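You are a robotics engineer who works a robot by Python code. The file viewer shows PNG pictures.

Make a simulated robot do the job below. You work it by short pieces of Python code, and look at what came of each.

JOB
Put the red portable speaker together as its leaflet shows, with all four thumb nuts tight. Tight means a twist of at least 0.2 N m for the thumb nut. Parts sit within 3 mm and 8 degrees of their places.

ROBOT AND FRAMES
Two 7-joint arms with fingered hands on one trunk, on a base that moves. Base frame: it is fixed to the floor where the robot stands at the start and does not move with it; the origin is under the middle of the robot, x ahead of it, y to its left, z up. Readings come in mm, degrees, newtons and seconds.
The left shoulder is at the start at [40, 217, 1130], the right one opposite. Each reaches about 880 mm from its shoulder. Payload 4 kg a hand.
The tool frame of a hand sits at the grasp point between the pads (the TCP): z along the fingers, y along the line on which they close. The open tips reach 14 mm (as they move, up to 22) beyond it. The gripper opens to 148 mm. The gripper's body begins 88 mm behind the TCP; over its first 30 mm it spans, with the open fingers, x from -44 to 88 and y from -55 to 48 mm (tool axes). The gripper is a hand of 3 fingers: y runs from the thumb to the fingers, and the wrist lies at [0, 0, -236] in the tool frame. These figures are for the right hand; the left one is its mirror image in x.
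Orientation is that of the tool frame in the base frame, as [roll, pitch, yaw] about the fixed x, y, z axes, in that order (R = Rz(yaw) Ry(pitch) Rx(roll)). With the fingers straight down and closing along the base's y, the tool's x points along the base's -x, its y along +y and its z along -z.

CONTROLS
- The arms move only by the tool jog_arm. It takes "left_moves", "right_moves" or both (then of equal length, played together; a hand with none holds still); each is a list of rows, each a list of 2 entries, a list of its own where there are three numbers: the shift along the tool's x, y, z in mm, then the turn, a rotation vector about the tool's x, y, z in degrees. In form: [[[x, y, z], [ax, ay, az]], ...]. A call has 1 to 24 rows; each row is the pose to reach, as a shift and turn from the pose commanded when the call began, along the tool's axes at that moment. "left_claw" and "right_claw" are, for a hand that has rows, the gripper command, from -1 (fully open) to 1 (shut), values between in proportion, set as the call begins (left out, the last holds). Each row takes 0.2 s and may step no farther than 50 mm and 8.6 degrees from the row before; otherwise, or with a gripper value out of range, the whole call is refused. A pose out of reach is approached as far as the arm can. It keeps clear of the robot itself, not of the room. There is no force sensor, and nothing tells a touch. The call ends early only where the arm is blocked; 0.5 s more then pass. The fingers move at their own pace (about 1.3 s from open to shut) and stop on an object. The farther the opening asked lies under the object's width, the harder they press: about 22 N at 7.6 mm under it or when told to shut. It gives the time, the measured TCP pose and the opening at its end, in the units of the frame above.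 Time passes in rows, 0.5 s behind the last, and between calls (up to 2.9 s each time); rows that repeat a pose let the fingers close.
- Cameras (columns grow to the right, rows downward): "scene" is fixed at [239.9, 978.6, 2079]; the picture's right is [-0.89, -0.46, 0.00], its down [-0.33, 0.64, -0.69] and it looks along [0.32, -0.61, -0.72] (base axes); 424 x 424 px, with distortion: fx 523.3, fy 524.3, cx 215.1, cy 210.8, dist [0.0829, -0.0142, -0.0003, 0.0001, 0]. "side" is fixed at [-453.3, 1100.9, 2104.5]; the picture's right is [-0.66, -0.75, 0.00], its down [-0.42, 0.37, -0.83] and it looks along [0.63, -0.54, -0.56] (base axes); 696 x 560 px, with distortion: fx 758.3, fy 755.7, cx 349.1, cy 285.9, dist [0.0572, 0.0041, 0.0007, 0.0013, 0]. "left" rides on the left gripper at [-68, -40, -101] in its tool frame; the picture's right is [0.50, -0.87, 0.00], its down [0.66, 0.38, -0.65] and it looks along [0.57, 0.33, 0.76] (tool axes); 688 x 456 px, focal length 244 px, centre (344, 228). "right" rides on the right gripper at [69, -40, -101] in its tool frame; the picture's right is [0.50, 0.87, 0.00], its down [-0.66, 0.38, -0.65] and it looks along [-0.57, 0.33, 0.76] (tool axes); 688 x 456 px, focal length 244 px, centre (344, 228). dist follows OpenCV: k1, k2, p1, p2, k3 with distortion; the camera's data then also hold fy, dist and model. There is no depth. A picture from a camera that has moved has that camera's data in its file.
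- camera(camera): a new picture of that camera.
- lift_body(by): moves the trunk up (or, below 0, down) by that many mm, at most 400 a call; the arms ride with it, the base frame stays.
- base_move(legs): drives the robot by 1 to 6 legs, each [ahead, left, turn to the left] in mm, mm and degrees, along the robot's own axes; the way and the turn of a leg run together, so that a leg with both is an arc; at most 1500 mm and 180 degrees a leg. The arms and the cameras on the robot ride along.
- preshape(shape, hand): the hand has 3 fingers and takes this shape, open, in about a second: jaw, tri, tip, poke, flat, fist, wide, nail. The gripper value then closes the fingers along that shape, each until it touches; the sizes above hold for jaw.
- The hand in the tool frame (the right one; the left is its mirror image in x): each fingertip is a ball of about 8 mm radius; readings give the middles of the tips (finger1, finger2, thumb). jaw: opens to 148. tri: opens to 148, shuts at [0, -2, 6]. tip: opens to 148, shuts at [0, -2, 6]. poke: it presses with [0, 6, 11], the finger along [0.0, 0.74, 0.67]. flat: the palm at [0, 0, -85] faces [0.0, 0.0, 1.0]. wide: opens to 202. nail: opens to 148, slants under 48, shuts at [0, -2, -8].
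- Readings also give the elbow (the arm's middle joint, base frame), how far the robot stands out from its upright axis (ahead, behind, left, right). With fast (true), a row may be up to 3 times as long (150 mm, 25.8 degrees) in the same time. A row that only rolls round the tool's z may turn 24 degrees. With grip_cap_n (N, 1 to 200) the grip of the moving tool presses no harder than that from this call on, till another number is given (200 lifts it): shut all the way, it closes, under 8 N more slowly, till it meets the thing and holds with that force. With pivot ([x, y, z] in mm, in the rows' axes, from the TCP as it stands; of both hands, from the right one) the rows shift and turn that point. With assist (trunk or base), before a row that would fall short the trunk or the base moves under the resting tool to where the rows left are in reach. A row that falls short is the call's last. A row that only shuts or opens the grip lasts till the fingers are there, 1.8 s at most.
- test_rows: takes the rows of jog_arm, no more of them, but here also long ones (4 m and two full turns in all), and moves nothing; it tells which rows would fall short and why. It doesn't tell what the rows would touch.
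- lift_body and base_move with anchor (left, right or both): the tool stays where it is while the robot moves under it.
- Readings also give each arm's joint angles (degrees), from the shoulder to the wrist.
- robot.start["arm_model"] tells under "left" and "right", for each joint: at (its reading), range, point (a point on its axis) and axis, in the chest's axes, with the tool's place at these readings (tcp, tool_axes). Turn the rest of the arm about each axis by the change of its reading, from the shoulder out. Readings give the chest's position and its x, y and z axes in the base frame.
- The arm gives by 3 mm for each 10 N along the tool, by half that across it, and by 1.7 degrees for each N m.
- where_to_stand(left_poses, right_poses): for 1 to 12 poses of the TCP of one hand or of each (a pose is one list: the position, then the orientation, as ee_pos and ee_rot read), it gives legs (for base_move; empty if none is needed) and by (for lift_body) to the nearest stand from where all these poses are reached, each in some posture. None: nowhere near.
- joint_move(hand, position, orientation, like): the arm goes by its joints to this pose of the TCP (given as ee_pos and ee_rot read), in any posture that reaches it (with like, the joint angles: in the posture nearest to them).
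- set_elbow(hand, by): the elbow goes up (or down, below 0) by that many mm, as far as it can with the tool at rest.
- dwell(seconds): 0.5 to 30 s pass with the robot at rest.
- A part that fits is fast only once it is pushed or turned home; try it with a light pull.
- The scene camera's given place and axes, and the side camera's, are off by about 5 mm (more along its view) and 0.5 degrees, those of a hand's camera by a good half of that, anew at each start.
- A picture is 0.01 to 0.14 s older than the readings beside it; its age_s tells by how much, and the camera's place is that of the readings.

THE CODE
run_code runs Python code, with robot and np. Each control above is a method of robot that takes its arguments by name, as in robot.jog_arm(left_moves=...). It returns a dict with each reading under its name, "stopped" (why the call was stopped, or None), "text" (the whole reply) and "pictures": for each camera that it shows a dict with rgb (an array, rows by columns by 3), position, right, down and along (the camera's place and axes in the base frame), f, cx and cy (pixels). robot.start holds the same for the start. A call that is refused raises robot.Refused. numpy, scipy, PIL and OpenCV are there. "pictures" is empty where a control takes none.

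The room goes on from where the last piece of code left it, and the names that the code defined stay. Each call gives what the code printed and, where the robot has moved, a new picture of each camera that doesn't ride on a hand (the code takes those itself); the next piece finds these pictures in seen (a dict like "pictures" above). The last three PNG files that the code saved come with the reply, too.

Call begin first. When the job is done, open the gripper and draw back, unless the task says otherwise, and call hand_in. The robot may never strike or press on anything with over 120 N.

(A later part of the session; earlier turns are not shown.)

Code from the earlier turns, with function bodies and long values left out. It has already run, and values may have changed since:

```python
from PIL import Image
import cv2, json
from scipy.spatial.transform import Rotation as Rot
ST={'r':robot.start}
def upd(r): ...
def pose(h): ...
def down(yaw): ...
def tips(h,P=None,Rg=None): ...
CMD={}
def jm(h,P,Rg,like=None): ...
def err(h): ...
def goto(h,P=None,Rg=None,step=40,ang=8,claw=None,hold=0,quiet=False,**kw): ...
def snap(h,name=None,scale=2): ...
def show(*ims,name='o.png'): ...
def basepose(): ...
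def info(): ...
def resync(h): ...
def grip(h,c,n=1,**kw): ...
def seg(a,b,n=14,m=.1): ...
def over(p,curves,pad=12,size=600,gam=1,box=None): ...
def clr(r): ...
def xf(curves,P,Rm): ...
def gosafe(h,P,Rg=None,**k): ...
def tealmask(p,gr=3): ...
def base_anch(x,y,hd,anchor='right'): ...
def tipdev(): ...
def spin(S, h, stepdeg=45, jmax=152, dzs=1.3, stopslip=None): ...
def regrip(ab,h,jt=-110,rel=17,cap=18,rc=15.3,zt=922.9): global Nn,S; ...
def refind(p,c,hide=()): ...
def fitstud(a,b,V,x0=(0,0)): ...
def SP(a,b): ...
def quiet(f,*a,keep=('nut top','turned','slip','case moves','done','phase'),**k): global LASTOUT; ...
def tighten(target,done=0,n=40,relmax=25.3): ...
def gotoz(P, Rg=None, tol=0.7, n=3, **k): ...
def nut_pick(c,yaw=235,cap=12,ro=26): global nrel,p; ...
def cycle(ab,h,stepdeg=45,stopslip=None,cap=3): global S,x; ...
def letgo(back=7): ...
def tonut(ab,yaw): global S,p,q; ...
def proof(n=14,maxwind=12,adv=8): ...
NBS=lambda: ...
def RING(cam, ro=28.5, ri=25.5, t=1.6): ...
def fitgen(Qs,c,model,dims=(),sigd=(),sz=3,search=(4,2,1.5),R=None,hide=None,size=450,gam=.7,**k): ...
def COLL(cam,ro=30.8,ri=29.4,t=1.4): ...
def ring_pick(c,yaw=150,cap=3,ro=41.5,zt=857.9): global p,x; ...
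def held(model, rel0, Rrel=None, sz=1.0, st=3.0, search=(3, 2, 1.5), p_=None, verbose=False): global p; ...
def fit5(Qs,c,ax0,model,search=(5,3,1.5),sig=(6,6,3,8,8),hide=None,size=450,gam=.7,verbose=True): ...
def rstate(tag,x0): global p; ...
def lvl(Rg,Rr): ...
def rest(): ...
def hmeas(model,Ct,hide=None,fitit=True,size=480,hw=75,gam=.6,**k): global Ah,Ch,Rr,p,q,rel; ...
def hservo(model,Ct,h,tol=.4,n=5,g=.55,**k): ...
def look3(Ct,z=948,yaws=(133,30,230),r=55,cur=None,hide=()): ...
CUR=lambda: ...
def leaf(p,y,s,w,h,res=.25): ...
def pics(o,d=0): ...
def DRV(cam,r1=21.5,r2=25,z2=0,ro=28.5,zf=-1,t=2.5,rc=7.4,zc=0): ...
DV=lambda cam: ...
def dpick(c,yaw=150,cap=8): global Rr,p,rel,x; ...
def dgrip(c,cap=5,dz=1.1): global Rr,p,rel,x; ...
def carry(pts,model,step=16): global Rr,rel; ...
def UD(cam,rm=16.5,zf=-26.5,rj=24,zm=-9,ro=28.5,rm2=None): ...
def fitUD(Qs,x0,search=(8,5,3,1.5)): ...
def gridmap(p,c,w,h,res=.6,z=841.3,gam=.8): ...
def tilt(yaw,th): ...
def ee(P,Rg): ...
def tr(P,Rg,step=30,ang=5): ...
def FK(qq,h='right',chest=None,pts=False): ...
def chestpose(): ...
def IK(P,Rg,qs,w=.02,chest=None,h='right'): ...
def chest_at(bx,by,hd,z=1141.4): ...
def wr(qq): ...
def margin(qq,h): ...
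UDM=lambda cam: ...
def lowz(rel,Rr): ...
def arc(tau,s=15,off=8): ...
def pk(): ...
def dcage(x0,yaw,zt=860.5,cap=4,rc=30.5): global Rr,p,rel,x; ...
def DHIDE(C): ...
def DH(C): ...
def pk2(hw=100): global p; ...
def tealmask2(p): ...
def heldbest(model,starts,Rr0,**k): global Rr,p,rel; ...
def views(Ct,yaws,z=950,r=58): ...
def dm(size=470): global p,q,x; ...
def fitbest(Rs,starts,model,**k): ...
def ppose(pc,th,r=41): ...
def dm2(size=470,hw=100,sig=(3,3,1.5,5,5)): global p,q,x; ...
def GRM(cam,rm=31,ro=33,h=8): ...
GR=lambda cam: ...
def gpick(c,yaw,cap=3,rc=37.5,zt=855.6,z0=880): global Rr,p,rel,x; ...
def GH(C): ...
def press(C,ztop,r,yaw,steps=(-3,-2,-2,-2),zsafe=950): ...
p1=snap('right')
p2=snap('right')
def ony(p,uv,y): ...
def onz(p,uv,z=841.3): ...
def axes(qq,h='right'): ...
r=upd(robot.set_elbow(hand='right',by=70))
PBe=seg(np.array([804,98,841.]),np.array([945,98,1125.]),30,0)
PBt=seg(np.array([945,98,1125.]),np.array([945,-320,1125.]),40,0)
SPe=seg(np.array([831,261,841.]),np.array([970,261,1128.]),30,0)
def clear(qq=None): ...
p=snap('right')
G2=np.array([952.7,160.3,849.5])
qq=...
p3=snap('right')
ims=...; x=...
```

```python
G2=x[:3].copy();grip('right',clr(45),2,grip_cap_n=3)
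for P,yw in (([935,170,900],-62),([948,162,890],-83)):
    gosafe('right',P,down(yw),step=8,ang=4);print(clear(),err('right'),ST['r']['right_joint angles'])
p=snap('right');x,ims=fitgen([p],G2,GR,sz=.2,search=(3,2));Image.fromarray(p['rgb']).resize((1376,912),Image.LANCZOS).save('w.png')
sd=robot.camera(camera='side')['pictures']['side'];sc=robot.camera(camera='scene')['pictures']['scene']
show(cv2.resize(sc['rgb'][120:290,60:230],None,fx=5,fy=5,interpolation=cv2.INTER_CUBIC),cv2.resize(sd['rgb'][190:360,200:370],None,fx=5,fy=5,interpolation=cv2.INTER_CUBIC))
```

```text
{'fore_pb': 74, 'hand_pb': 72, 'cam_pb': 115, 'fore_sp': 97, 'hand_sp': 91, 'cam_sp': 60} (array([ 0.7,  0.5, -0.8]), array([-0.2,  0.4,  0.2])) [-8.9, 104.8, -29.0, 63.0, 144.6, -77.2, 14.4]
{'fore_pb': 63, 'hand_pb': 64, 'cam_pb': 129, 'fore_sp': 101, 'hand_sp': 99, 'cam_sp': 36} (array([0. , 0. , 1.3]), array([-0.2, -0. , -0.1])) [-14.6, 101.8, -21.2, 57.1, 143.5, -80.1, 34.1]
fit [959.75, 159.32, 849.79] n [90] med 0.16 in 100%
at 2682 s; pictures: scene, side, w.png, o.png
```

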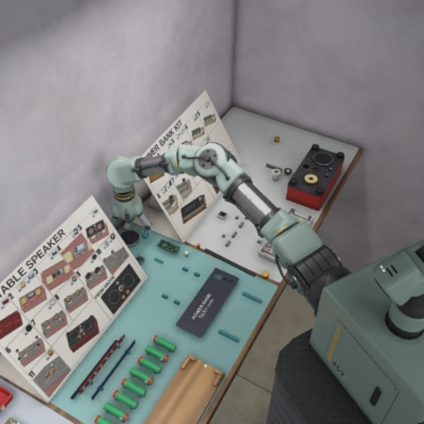

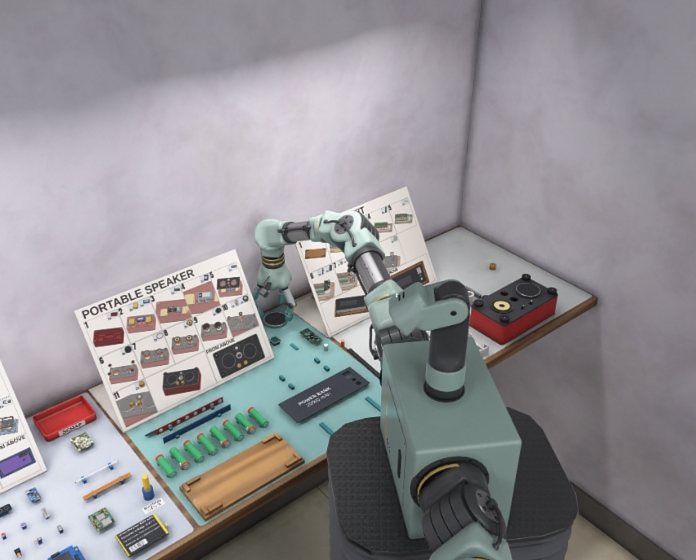

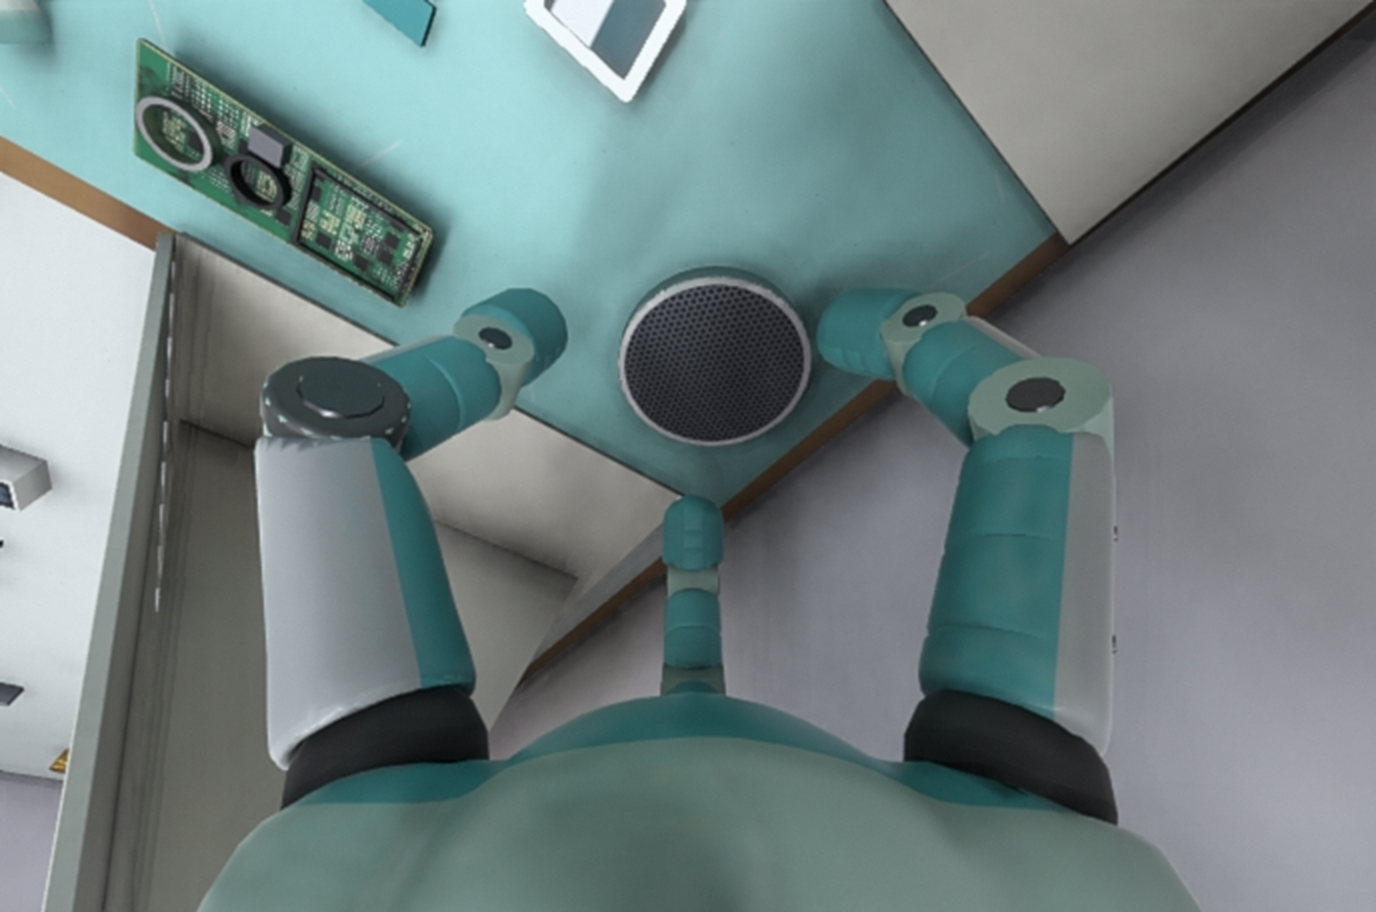

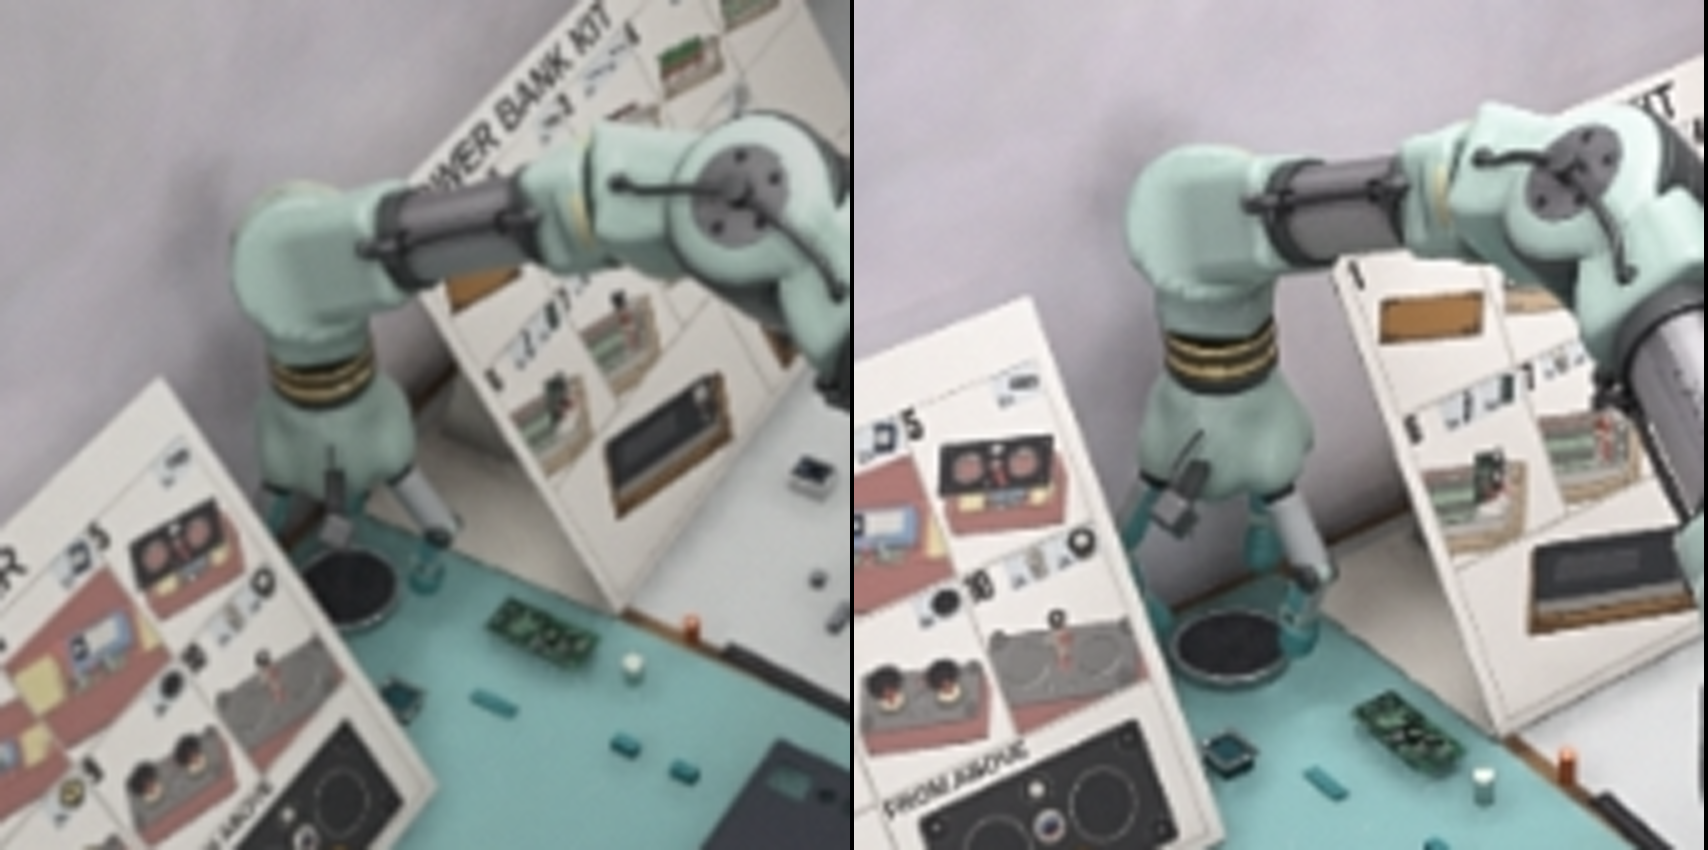

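```python
G2=x[:3].copy()
for P in ([955,160.5,882],[G2[0],G2[1],874],[G2[0],G2[1],864]):
    goto('right',P,step=4);e_,ea=err('right');print(e_,ea,clear()['fore_pb'],tipdev()[:2]);assert np.linalg.norm(e_)<3.5 and np.linalg.norm(ea)<1
gotoz([G2[0],G2[1],857.6],step=3,tol=.5)
p=snap('right');x,ims=fitgen([p],G2,GR,sz=.2,search=(2,1.5));d=x[:3]-p['T'][0];print('d',d,err('right')[0])
goto('right',CMD['right'][0]+[d[0]*.7,d[1]*.7,855.0-p['T'][0][2]],quiet=True);print('tips z',tips('right')[:,2],'err',err('right'),pose('right')[0]-x)
rel,Rr,im0=held(GR,np.array([0,0,5.2]),verbose=True,sz=1,st=1);show(im0)
```

```text
[-0.6 -0.1 -1.1] [-0.2 -0.  -0.1] 59 (array([ 0.8, -0.2,  0.3]), array([45.2, 45.3, 46.7]))
[ 0.9  1.  -0.1] [-0.2 -0.  -0.1] 58 (array([ 0.8, -0.2,  0.3]), array([45.2, 45.3, 46.7]))
[-0.6  1.1 -0.3] [-0.2 -0.1 -0.1] 58 (array([ 0.8, -0.2,  0.3]), array([45.2, 45.3, 46.7]))
fit [959.46, 158.8, 849.86] n [90] med 0.09 in 100%
d [-0.4 -0.3 -7.9] [ 0.3 -0.6  1.6]
tips z [849.2 849.4 849.7] err (array([-0.2, -0.2,  1. ]), array([-0.2, -0. , -0.1])) [-0.7  0.1  5.5]
rel [0.35, 0.83, 5.08] tilt(world x,y) [ 0.1 -0. ] [90] med 0.07 in 100% [45.2 45.3 46.7]
at 2689 s; pictures: scene, side, o.png
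```

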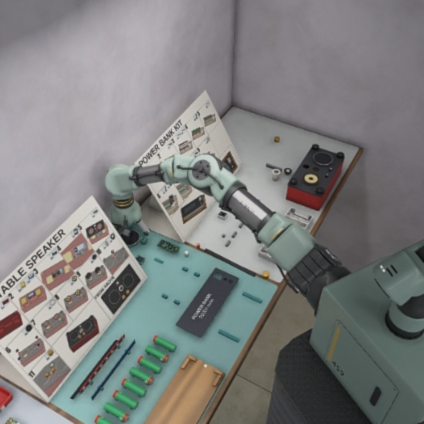

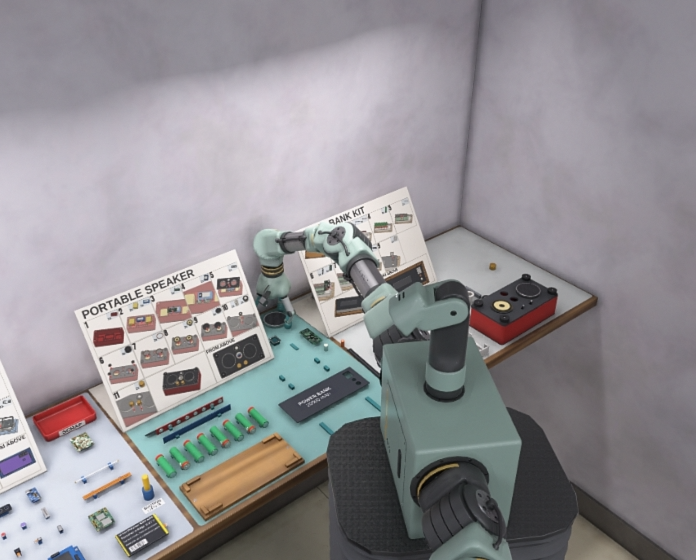

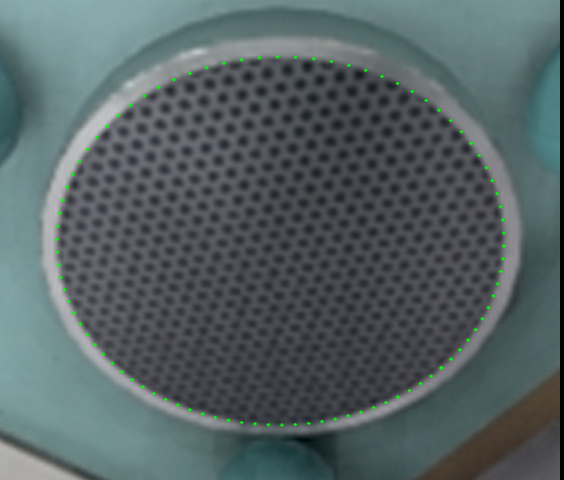

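```python
grip('right',clr(37.5),6,grip_cap_n=3);print(tipdev(),err('right')[0])
rel,Rr,im0=held(GR,rel,Rr,verbose=True,sz=1,st=1.5)
goto('right',CMD['right'][0]+[-1,0,6],step=2);rel,Rr,im=held(GR,rel,Rr,verbose=True,search=(6,3,1.5),sz=2)
assert rel[2]<6.3
for P,yw in (([950,163,868],-80),([932,172,885],-58)):
    gosafe('right',P,down(yw),step=6,ang=3);rel,Rr,im2=held(GR,rel,Rr,verbose=True,search=(4,2,1.5),sz=1.5);print(clear());assert rel[2]<6.5
show(im0,im,im2)
```

```text
(array([-0.1,  1.2,  0.1]), array([40.5, 37.9, 38.2]), array([6.1, 5.8, 6.4])) [-0.3 -0.   0.6]
rel [0.92, 0.94, 4.7] tilt(world x,y) [ 0.2 -0. ] [82] med 0.07 in 100% [40.5 37.9 38.2]
rel [0.89, 0.85, 4.65] tilt(world x,y) [ 0.5 -0. ] [82] med 0.07 in 100% [40.5 37.9 38.2]
rel [0.96, 0.95, 4.7] tilt(world x,y) [ 0.4 -0.1] [84] med 0.07 in 100% [40.5 39.3 38.2]
{'fore_pb': 59, 'hand_pb': 65, 'cam_pb': 128, 'fore_sp': 100, 'hand_sp': 99, 'cam_sp': 38}
rel [0.9, 0.85, 4.68] tilt(world x,y) [ 0.4 -0.2] [80] med 0.06 in 100% [39.2 38.1 38.2]
{'fore_pb': 73, 'hand_pb': 73, 'cam_pb': 112, 'fore_sp': 96, 'hand_sp': 90, 'cam_sp': 63}
at 2697 s; pictures: scene, side, o.png
```

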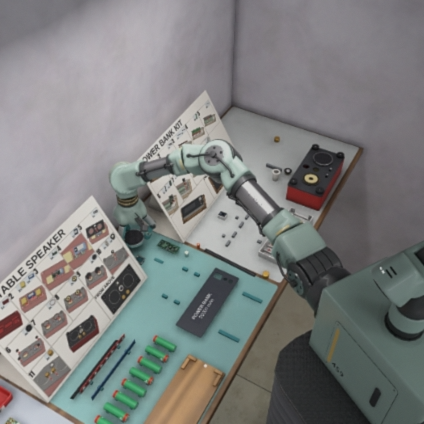

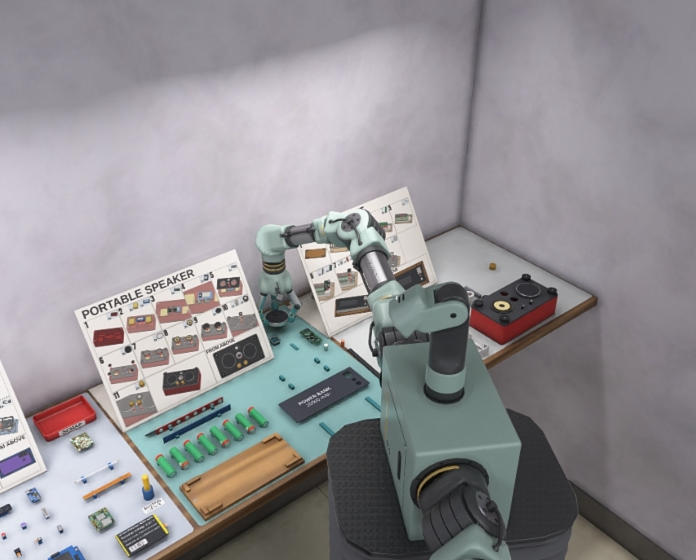

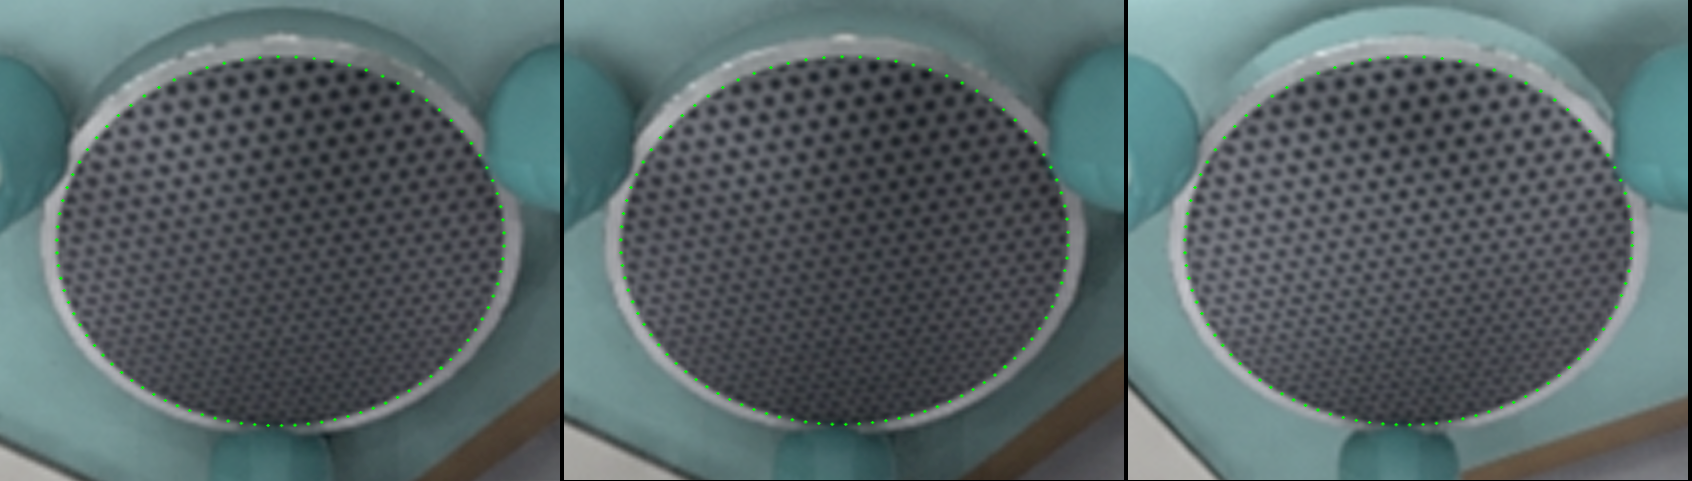

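```python
def gcarry(pts,step=14):
    global rel,Rr
    for P,yw in pts:
        gosafe('right',P,down(yw),step=step,ang=4);rel,Rr,im=held(GR,rel,Rr,verbose=True,search=(4,2,1.5),sz=1.5);assert rel[2]<6.2
    return im
im=gcarry([([890,177,890],-45),([820,178,890],-40),([730,170,890],-40),([640,20,888],-30),([632,-30,875],-30)]);info()
for i in range(3):
    r=base_anch(140,200,14);rel,Rr,im=held(GR,rel,Rr,verbose=True,search=(4,2,1.5),sz=1.5)
    if abs(basepose()[2]-14)<4: break
info()
```

```text
rel [1.03, 0.98, 5.26] tilt(world x,y) [1.3 1.1] [82] med 0.07 in 100% [40.7 38.7 38.2]
rel [0.79, 1.01, 5.45] tilt(world x,y) [ 1.9 -1.1] [84] med 0.08 in 100% [38.3 37.6 38.2]
rel [-0.95, 0.87, 5.42] tilt(world x,y) [ 1.3 -1. ] [11] med 0.35 in 91% [37.1 37.6 38.2]
rel [1.42, 0.2, 5.18] tilt(world x,y) [0.2 1.7] [15] med 0.40 in 80% [37.1 37.6 38.2]
rel [1.85, 0.78, 5.07] tilt(world x,y) [-0.5  2.6] [21] med 0.42 in 81% [37.1 37.6 38.2]
left [-26.3, 864.5, 1090.8] [179.1, 0.2, -22.4] q [132.9, 77.4, -108.1, 112.7, -125.5, 140.4, -7.4] el [-256.3, 751.9, 1225.2] open 147.6
right [631.9, -30.2, 874.4] [179.8, -0.2, 150.1] q [45.9, 141.1, -111.0, 115.7, 121.1, -38.8, -36.1] el [463.8, -39.6, 1337.4] open 59.9
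[153.8, 343.4, 57.9] [435.0, 277.0, 633.0, 670.0] [156.3, 340.9, 1159.6]
base [143.3 201.5  35.9] None [632.1 -30.5 873. ] [514.5, -219.8, 1284.2]
rel [2.15, 1.37, 5.3] tilt(world x,y) [0.6 2.6] [26] med 0.40 in 73% [37.1 37.6 38.2]
base [137.  198.2  13.3] None [631.1 -34.5 873.6] [496.8, -213.4, 1286.3]
rel [2.39, 1.18, 5.13] tilt(world x,y) [1.1 1.9] [27] med 0.34 in 81% [37.1 37.6 38.2]
left [372.9, 699.1, 1085.9] [179.1, 0.0, -66.5] q [133.2, 77.4, -107.7, 113.4, -125.4, 140.9, -6.9] el [126.1, 779.4, 1223.2] open 147.6
right [631.1, -34.5, 873.6] [-179.9, 0.2, 149.1] q [-52.3, 132.5, 23.5, 114.4, 116.2, -56.3, 17.4] el [499.2, -204.4, 1293.3] open 59.9
[137.0, 198.2, 13.3] [500.0, 276.0, 637.0, 559.0] [140.7, 199.5, 1157.5]
at 2725 s; pictures: scene, side
```

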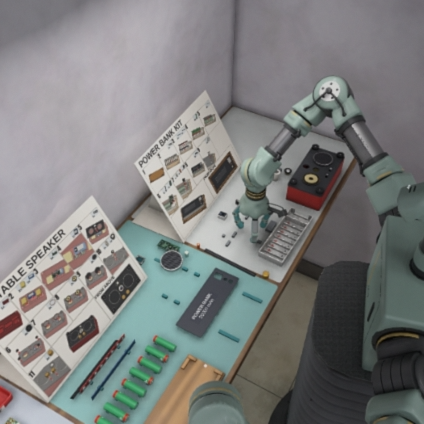

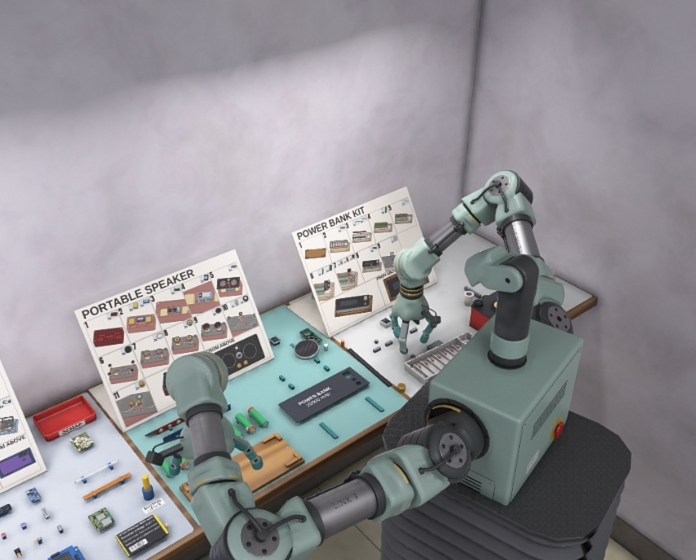

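```python
gosafe('right',[632,-30,930],down(-30),claw=clr(70));gosafe('right',[760,150,950],down(-30));p=snap('right');info()
show(gridmap(p,[810,170],220,200,.25,z=843),gridmap(p2,[810,170],220,200,.25,z=843));Image.fromarray(p['rgb']).resize((1376,912),Image.LANCZOS).save('w.png')
```

```text
right hand would fall short: row 4 (row 4: joint 1, 2 at its end (1 is at the shoulder); short by 59.0 mm and 0.0 degrees; another posture of the arm reaches the last pose; with assist the robot looks for a place from which the rows are in reach)
Traceback (most recent call last):
  File "code381", line 1, in <module>
    gosafe('right',[632,-30,930],down(-30),claw=clr(70));gosafe('right',[760,150,950],down(-30));p=snap('right');info()
                                                         ~~~~~~^^^^^^^^^^^^^^^^^^^^^^^^^^^^^^^^^
  File "code64", line 12, in gosafe
    if not _gs(h,P,Rg,**k): raise RuntimeError('gosafe failed')
                            ^^^^^^^^^^^^^^^^^^^^^^^^^^^^^^^^^^^
RuntimeError: gosafe failed
at 2726 s; pictures: scene, side
```

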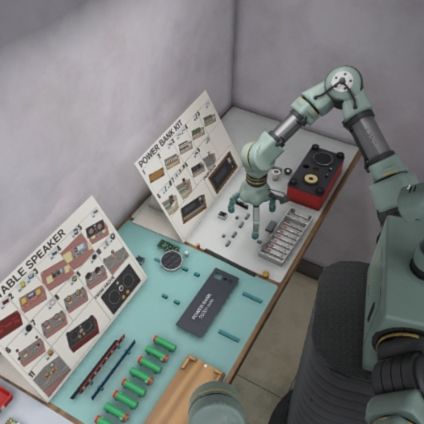

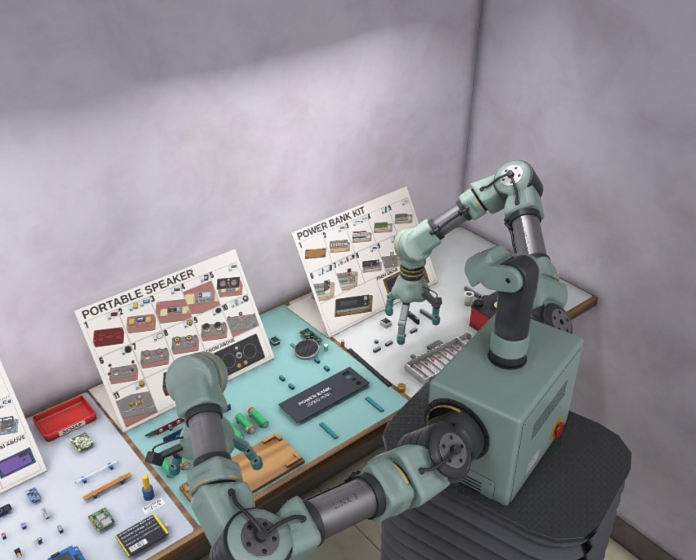

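```python
for i in range(2):
    r=upd(robot.set_elbow(hand='right',by=-90));resync('right');info()
    if r['right_elbow'][2]<1190: break
```

```text
left [373.2, 699.4, 1086.0] [179.1, 0.0, -66.5] q [133.3, 77.3, -107.7, 113.2, -125.4, 141.0, -7.1] el [123.7, 780.5, 1225.1] open 147.6
right [629.9, -29.8, 929.5] [179.9, -0.3, 150.1] q [-59.5, 120.0, 50.8, 115.0, 123.9, -86.6, 27.3] el [474.5, -257.3, 1244.0] open 121.9
[137.0, 198.2, 13.3] [511.0, 276.0, 637.0, 599.0] [139.6, 200.5, 1156.3]
left [373.1, 699.5, 1085.7] [179.1, 0.0, -66.5] q [133.2, 77.3, -107.7, 113.3, -125.4, 140.9, -7.0] el [125.6, 780.9, 1223.1] open 147.6
right [630.0, -29.2, 928.9] [179.9, -0.3, 150.1] q [-59.6, 120.1, 50.8, 115.2, 123.8, -86.4, 27.5] el [479.7, -254.4, 1244.8] open 121.9
[137.0, 198.2, 13.3] [510.0, 276.0, 637.0, 599.0] [139.2, 200.9, 1156.1]
at 2730 s; pictures: scene, side
```

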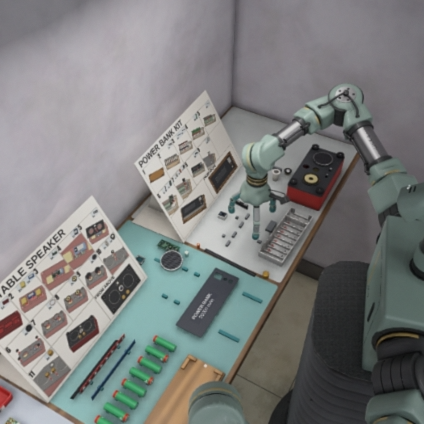

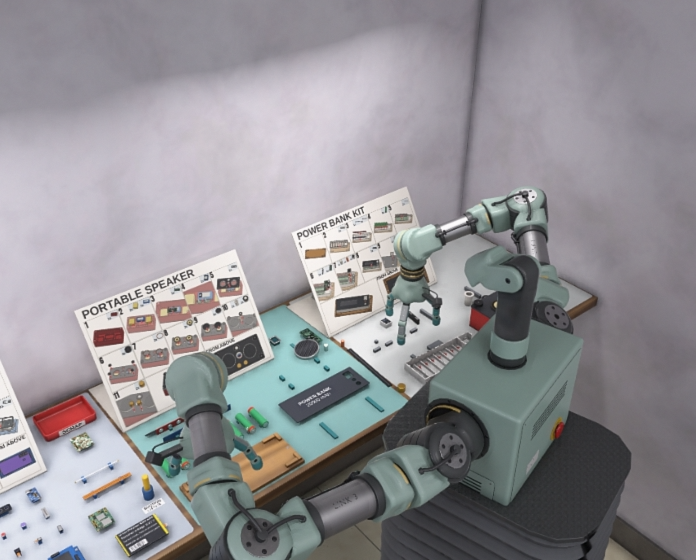

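```python
gosafe('right',[600,-60,990],down(-30));info()
qa=np.array(ST['r']['right_joint angles']);qb,e_=IK(np.array([600,-60,1000.]),down(-30),np.array([110,72,-100,120,135,-125,30.]));print(qb,e_)
for s in np.linspace(0,1,9):
    P_,R_,J=FK(qa+(qb-qa)*s,pts=True);print(round(s,2),P_,R_[:,2],J[3])
```

```text
left [374.4, 699.2, 1086.1] [179.0, 0.1, -66.6] q [132.9, 77.3, -107.7, 113.2, -125.3, 140.6, -6.9] el [124.2, 779.7, 1226.2] open 147.6
right [600.1, -58.6, 989.9] [179.8, -0.3, 150.1] q [-42.9, 115.4, 43.5, 119.9, 133.3, -94.3, 27.7] el [433.5, -282.5, 1271.3] open 121.9
[137.0, 198.2, 13.3] [475.0, 276.0, 637.0, 616.0] [140.0, 200.5, 1157.5]
[ 110.2   70.   -99.8  118.6  139.4 -116.4   40.9] 0.0014506366349980831
0.0 [596.4 -58.3 991.9] [ 0.  0. -1.] [ 431.6 -280.7 1272.8]
0.12 [ 586.4 -119.  1004.3] [ 0. -0. -1.] [ 381.5 -311.7 1272.2]
0.25 [ 570.  -154.2  999.3] [ 0.  0. -1.] [ 343.7 -335.1 1249. ]
0.38 [ 558.  -161.7  982.8] [ 0.   0.1 -1. ] [ 325.8 -348.5 1212.9]
0.5 [ 555.4 -145.9  965.2] [-0.   0.2 -1. ] [ 330.3 -350.9 1176.3]
0.62 [ 561.3 -116.5  955.4] [-0.   0.2 -1. ] [ 353.7 -343.4 1151.2]
0.75 [572.2 -85.4 957.8] [-0.1  0.2 -1. ] [ 388.  -328.4 1146.3]
0.88 [585.6 -63.8 972.7] [-0.   0.1 -1. ] [ 421.9 -309.4 1165.6]
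1.0 [ 600.  -60. 1000.] [ 0.  0. -1.] [ 444.  -290.2 1207.1]
at 2731 s; pictures: scene, side
```

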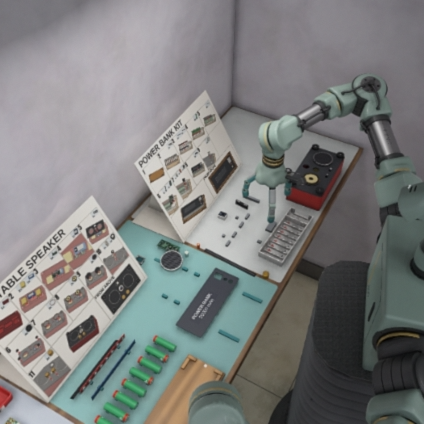

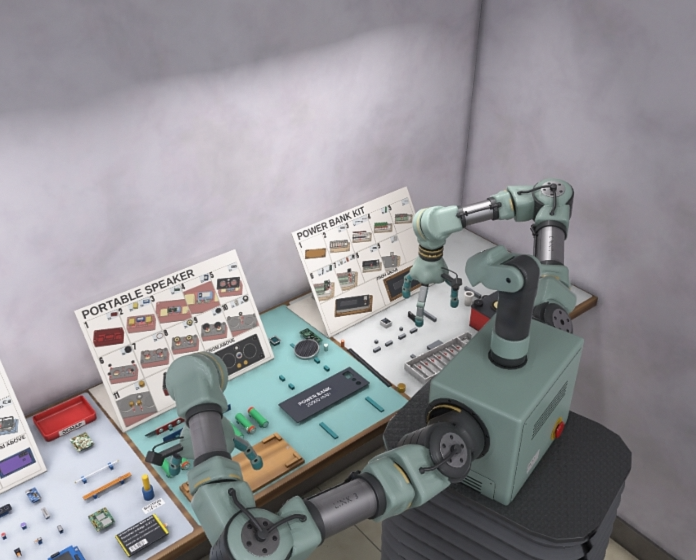

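```python
gosafe('right',[600,-50,1020],down(-30),claw=clr(30))
qb,e_=IK(np.array([600,-30,1030.]),down(-30),qb);r=jm('right',[600,-30,1030],down(-30),like=qb);resync('right');info()
gosafe('right',[770,155,950],down(-30),claw=clr(70));p=snap('right');info()
show(gridmap(p,[810,170],220,200,.25,z=843),gridmap(p1,[810,170],220,200,.25,z=843));Image.fromarray(p['rgb']).resize((1376,912),Image.LANCZOS).save('w.png')
```

```text
left [374.1, 700.2, 1085.3] [179.0, 0.0, -66.7] q [132.4, 77.2, -106.1, 112.9, -126.5, 142.6, -8.2] el [128.8, 780.1, 1221.4] open 147.6
right [598.7, -28.4, 1029.9] [180.0, 0.1, 149.8] q [84.0, 62.2, -58.7, 118.5, 163.1, -151.2, 74.2] el [483.1, -257.7, 1151.4] open 44.6
[137.0, 198.2, 13.3] [466.0, 276.0, 636.0, 604.0] [138.4, 200.5, 1152.4]
left [372.6, 700.5, 1086.0] [179.0, 0.0, -66.7] q [132.8, 77.2, -106.1, 113.0, -126.6, 143.1, -8.4] el [123.0, 782.5, 1220.1] open 147.6
right [771.5, 153.4, 950.8] [180.0, 0.1, 149.9] q [80.9, 24.6, -63.2, 69.7, 126.0, -138.2, 46.7] el [583.7, -48.1, 1112.7] open 124.7
[137.0, 198.2, 13.3] [691.0, 276.0, 637.0, 423.0] [139.8, 201.8, 1151.8]
at 2743 s; pictures: scene, side, o.png, w.png
```

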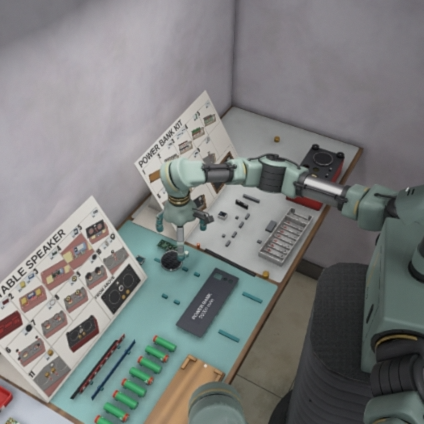

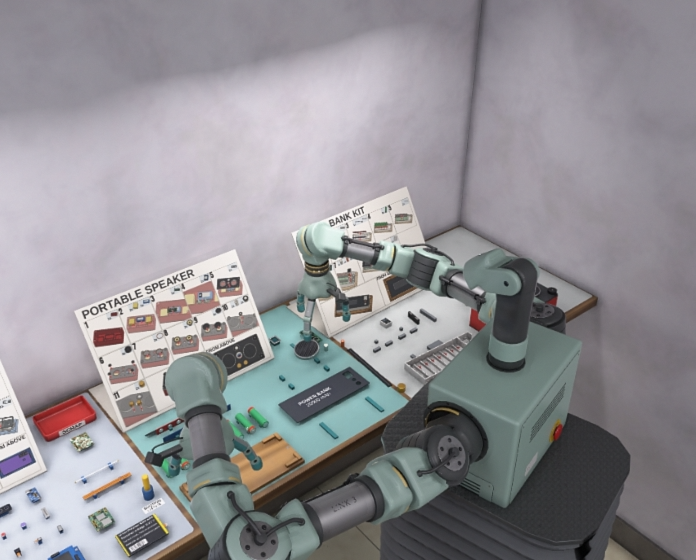

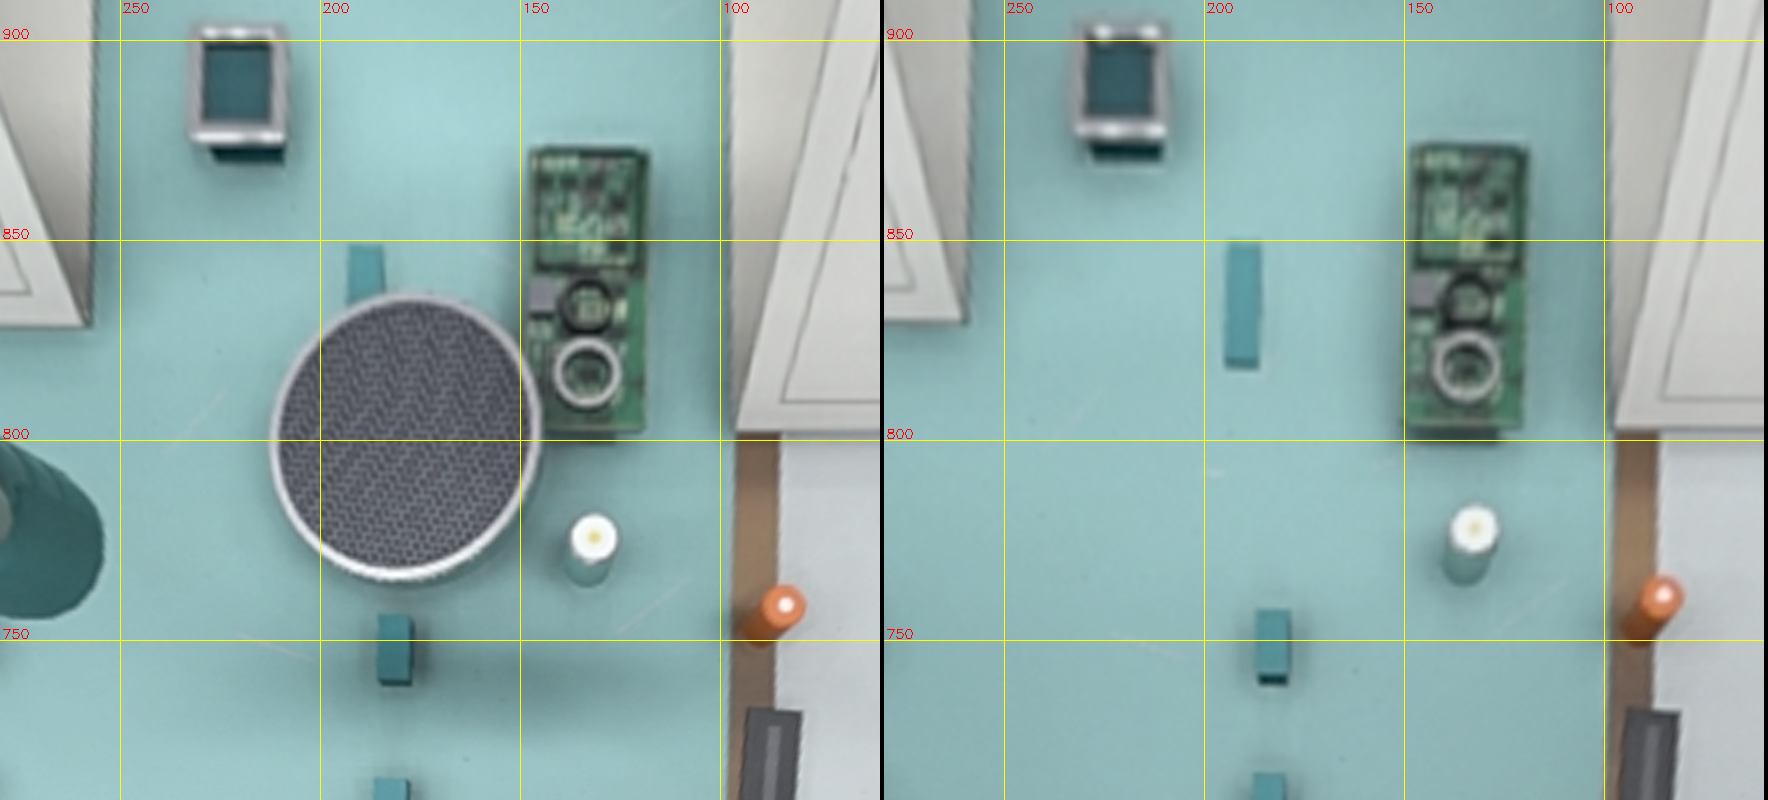

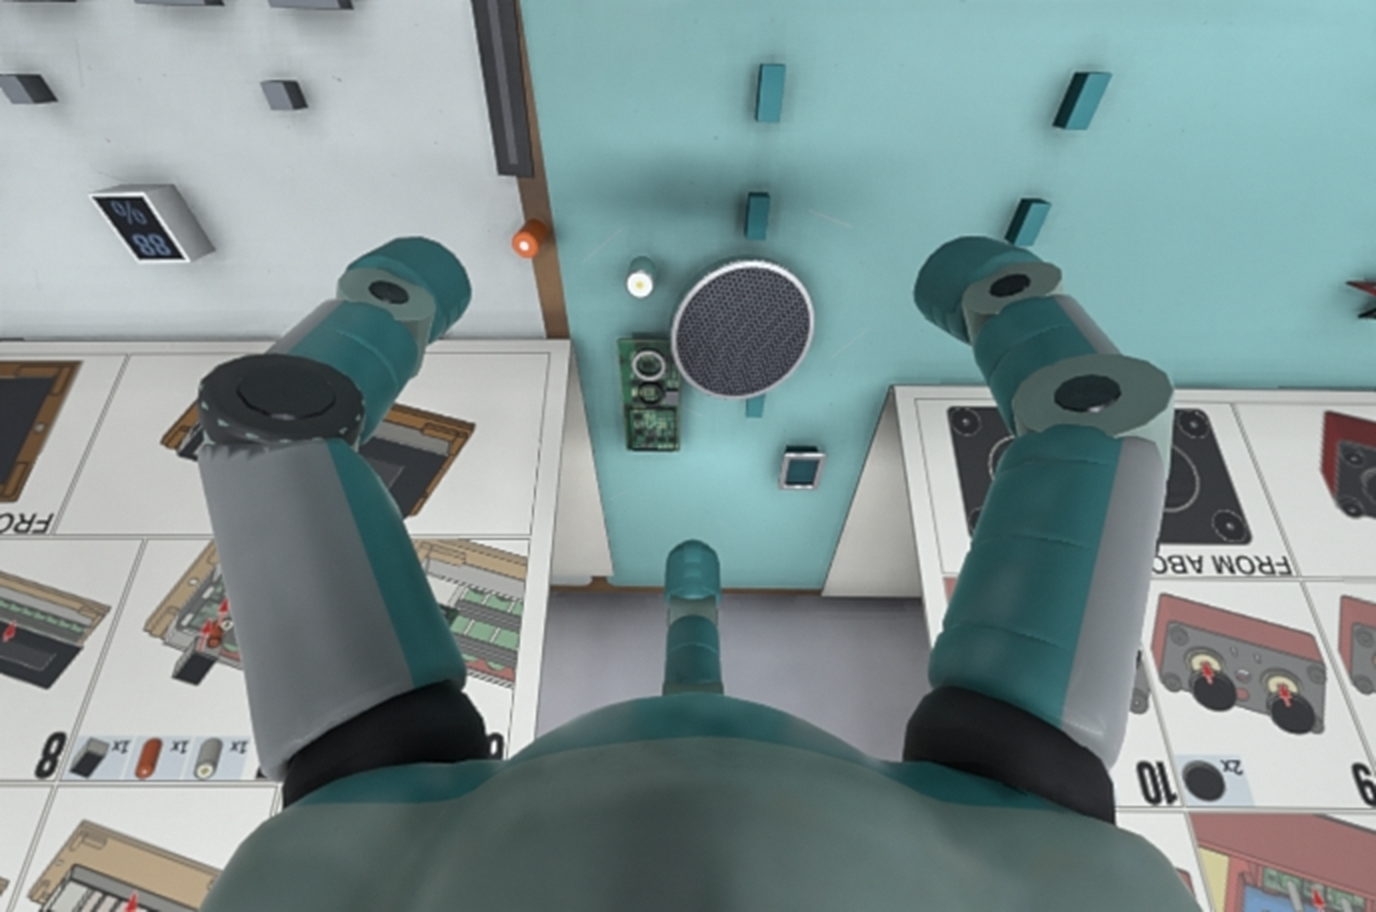

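```python
Qs=[p]
for yw in (-90,40):
    gosafe('right',[785,178,925],down(yw),claw=clr(55));Qs.append(snap('right'))
def fitbestN(Rs,starts,model,**k):
    global tealmask
    tm=tealmask;tealmask=lambda p,gr=3:None
    try: return fitbest(Rs,starts,model,**k)
    finally: tealmask=tm
x,ims=fitbestN(Qs,[([796,178,852],a) for a in ([0,0],[-6,0],[-6,-4])],GR);G2=x.copy()
show(*[over(q,xf(GR(0),x[:3],Rot.from_rotvec(np.radians([x[3],x[4],0])).as_matrix()),pad=25,size=620,gam=.7) for q in Qs])
```

```text
fit [795.31, 178.19, 855.35, -7.79, -4.72] n [90, 90, 84] med 0.22 in 83%
at 2750 s; pictures: scene, side, o.png
```

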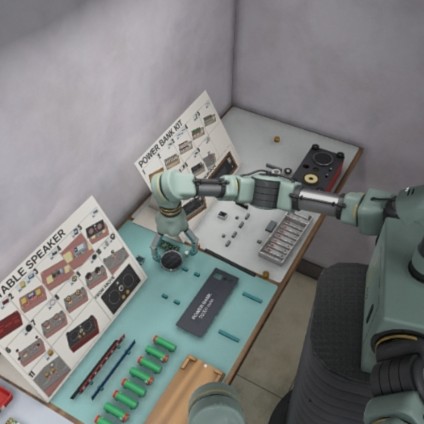

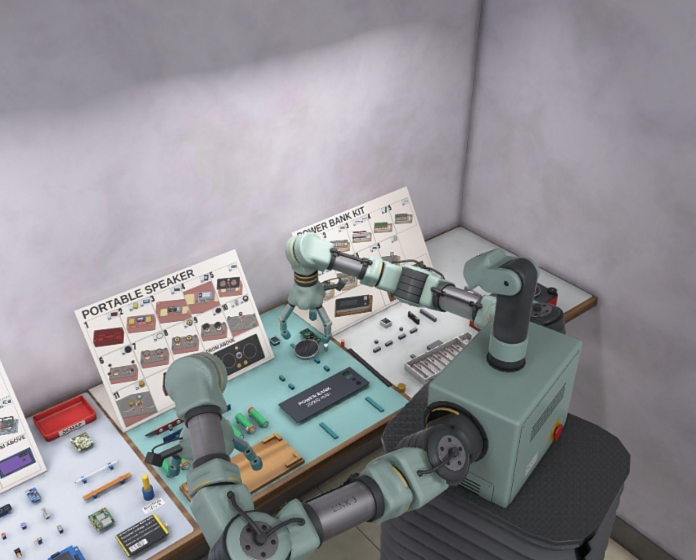

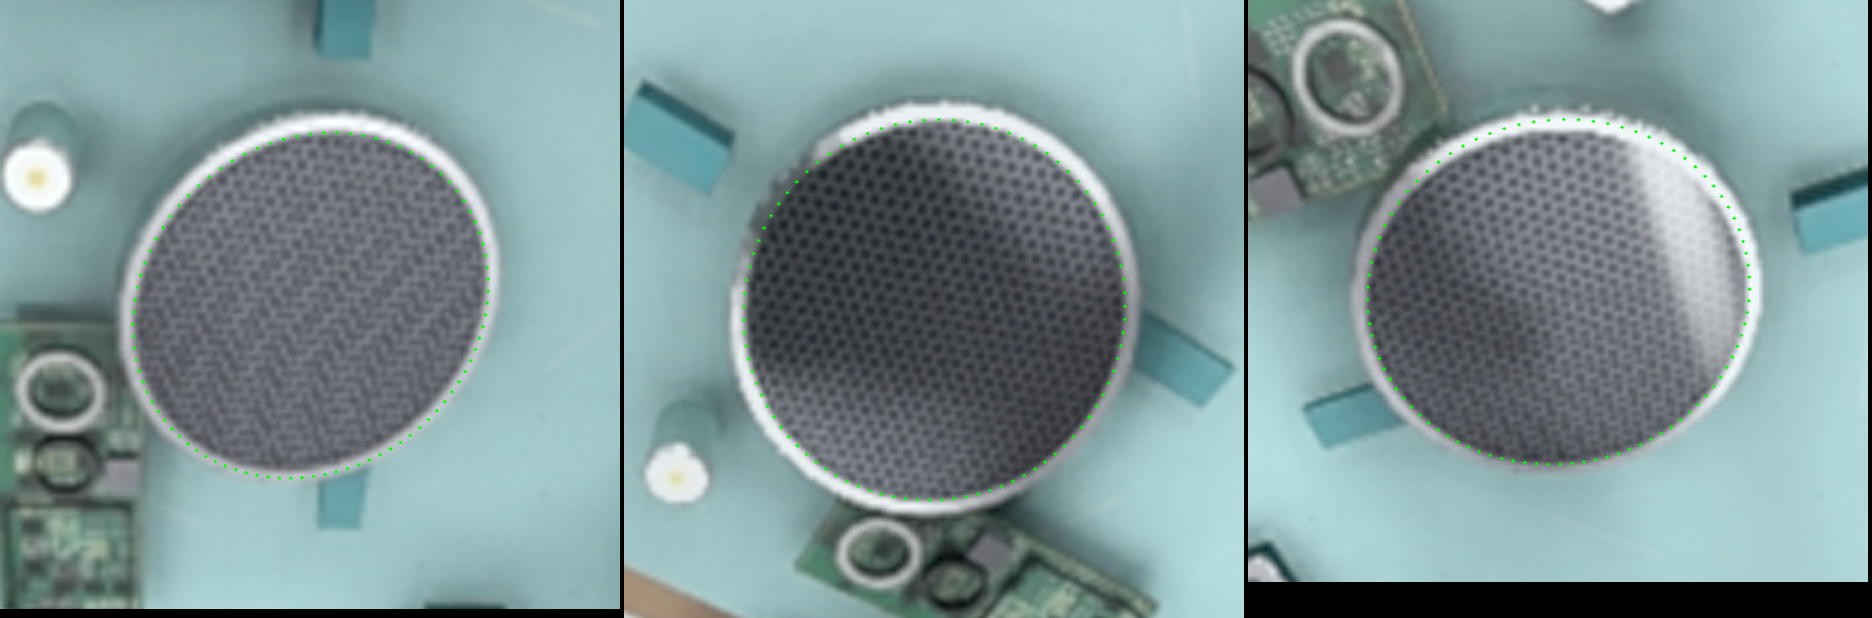

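```python
gosafe('right',[795,178,905],down(-52),claw=clr(50));Qs.append(snap('right'))
for q_ in Qs:
    xx,_=fitbestN([q_],[(G2[:3],G2[3:5])],GR,sig=(6,6,1.5,8,8))
x,ims=fitbestN(Qs,[(G2[:3],a) for a in ([-8,-5],[-11,-7],[-10,-4])],GR);G2=x.copy()
RG=Rot.from_rotvec(np.radians([x[3],x[4],0])).as_matrix()
def rimpt(az,depth,r=41): return G2[:3]+RG@np.array([r*np.cos(np.radians(az)),r*np.sin(np.radians(az)),-depth])
for az in (98,-22,218): print(az,rimpt(az,0),rimpt(az,4))
show(*ims)
```

```text
fit [795.17, 178.29, 854.14, -9.19, -2.58] n [90] med 0.05 in 100%
fit [795.57, 178.02, 855.08, -8.48, -3.57] n [90] med 0.09 in 100%
fit [796.13, 179.09, 854.94, -9.02, -2.65] n [90] med 0.07 in 100%
fit [795.67, 178.66, 854.86, -9.11, -2.62] n [90] med 0.06 in 100%
fit [795.52, 178.6, 855.35, -9.51, -2.51] n [90, 90, 87, 90] med 0.31 in 97%
98 [790.  218.6 848.4] [790.1 218.  844.4]
-22 [833.4 163.6 859.5] [833.6 162.9 855.6]
218 [763.2 153.6 858.1] [763.3 152.9 854.2]
at 2753 s; pictures: scene, side, o.png
```

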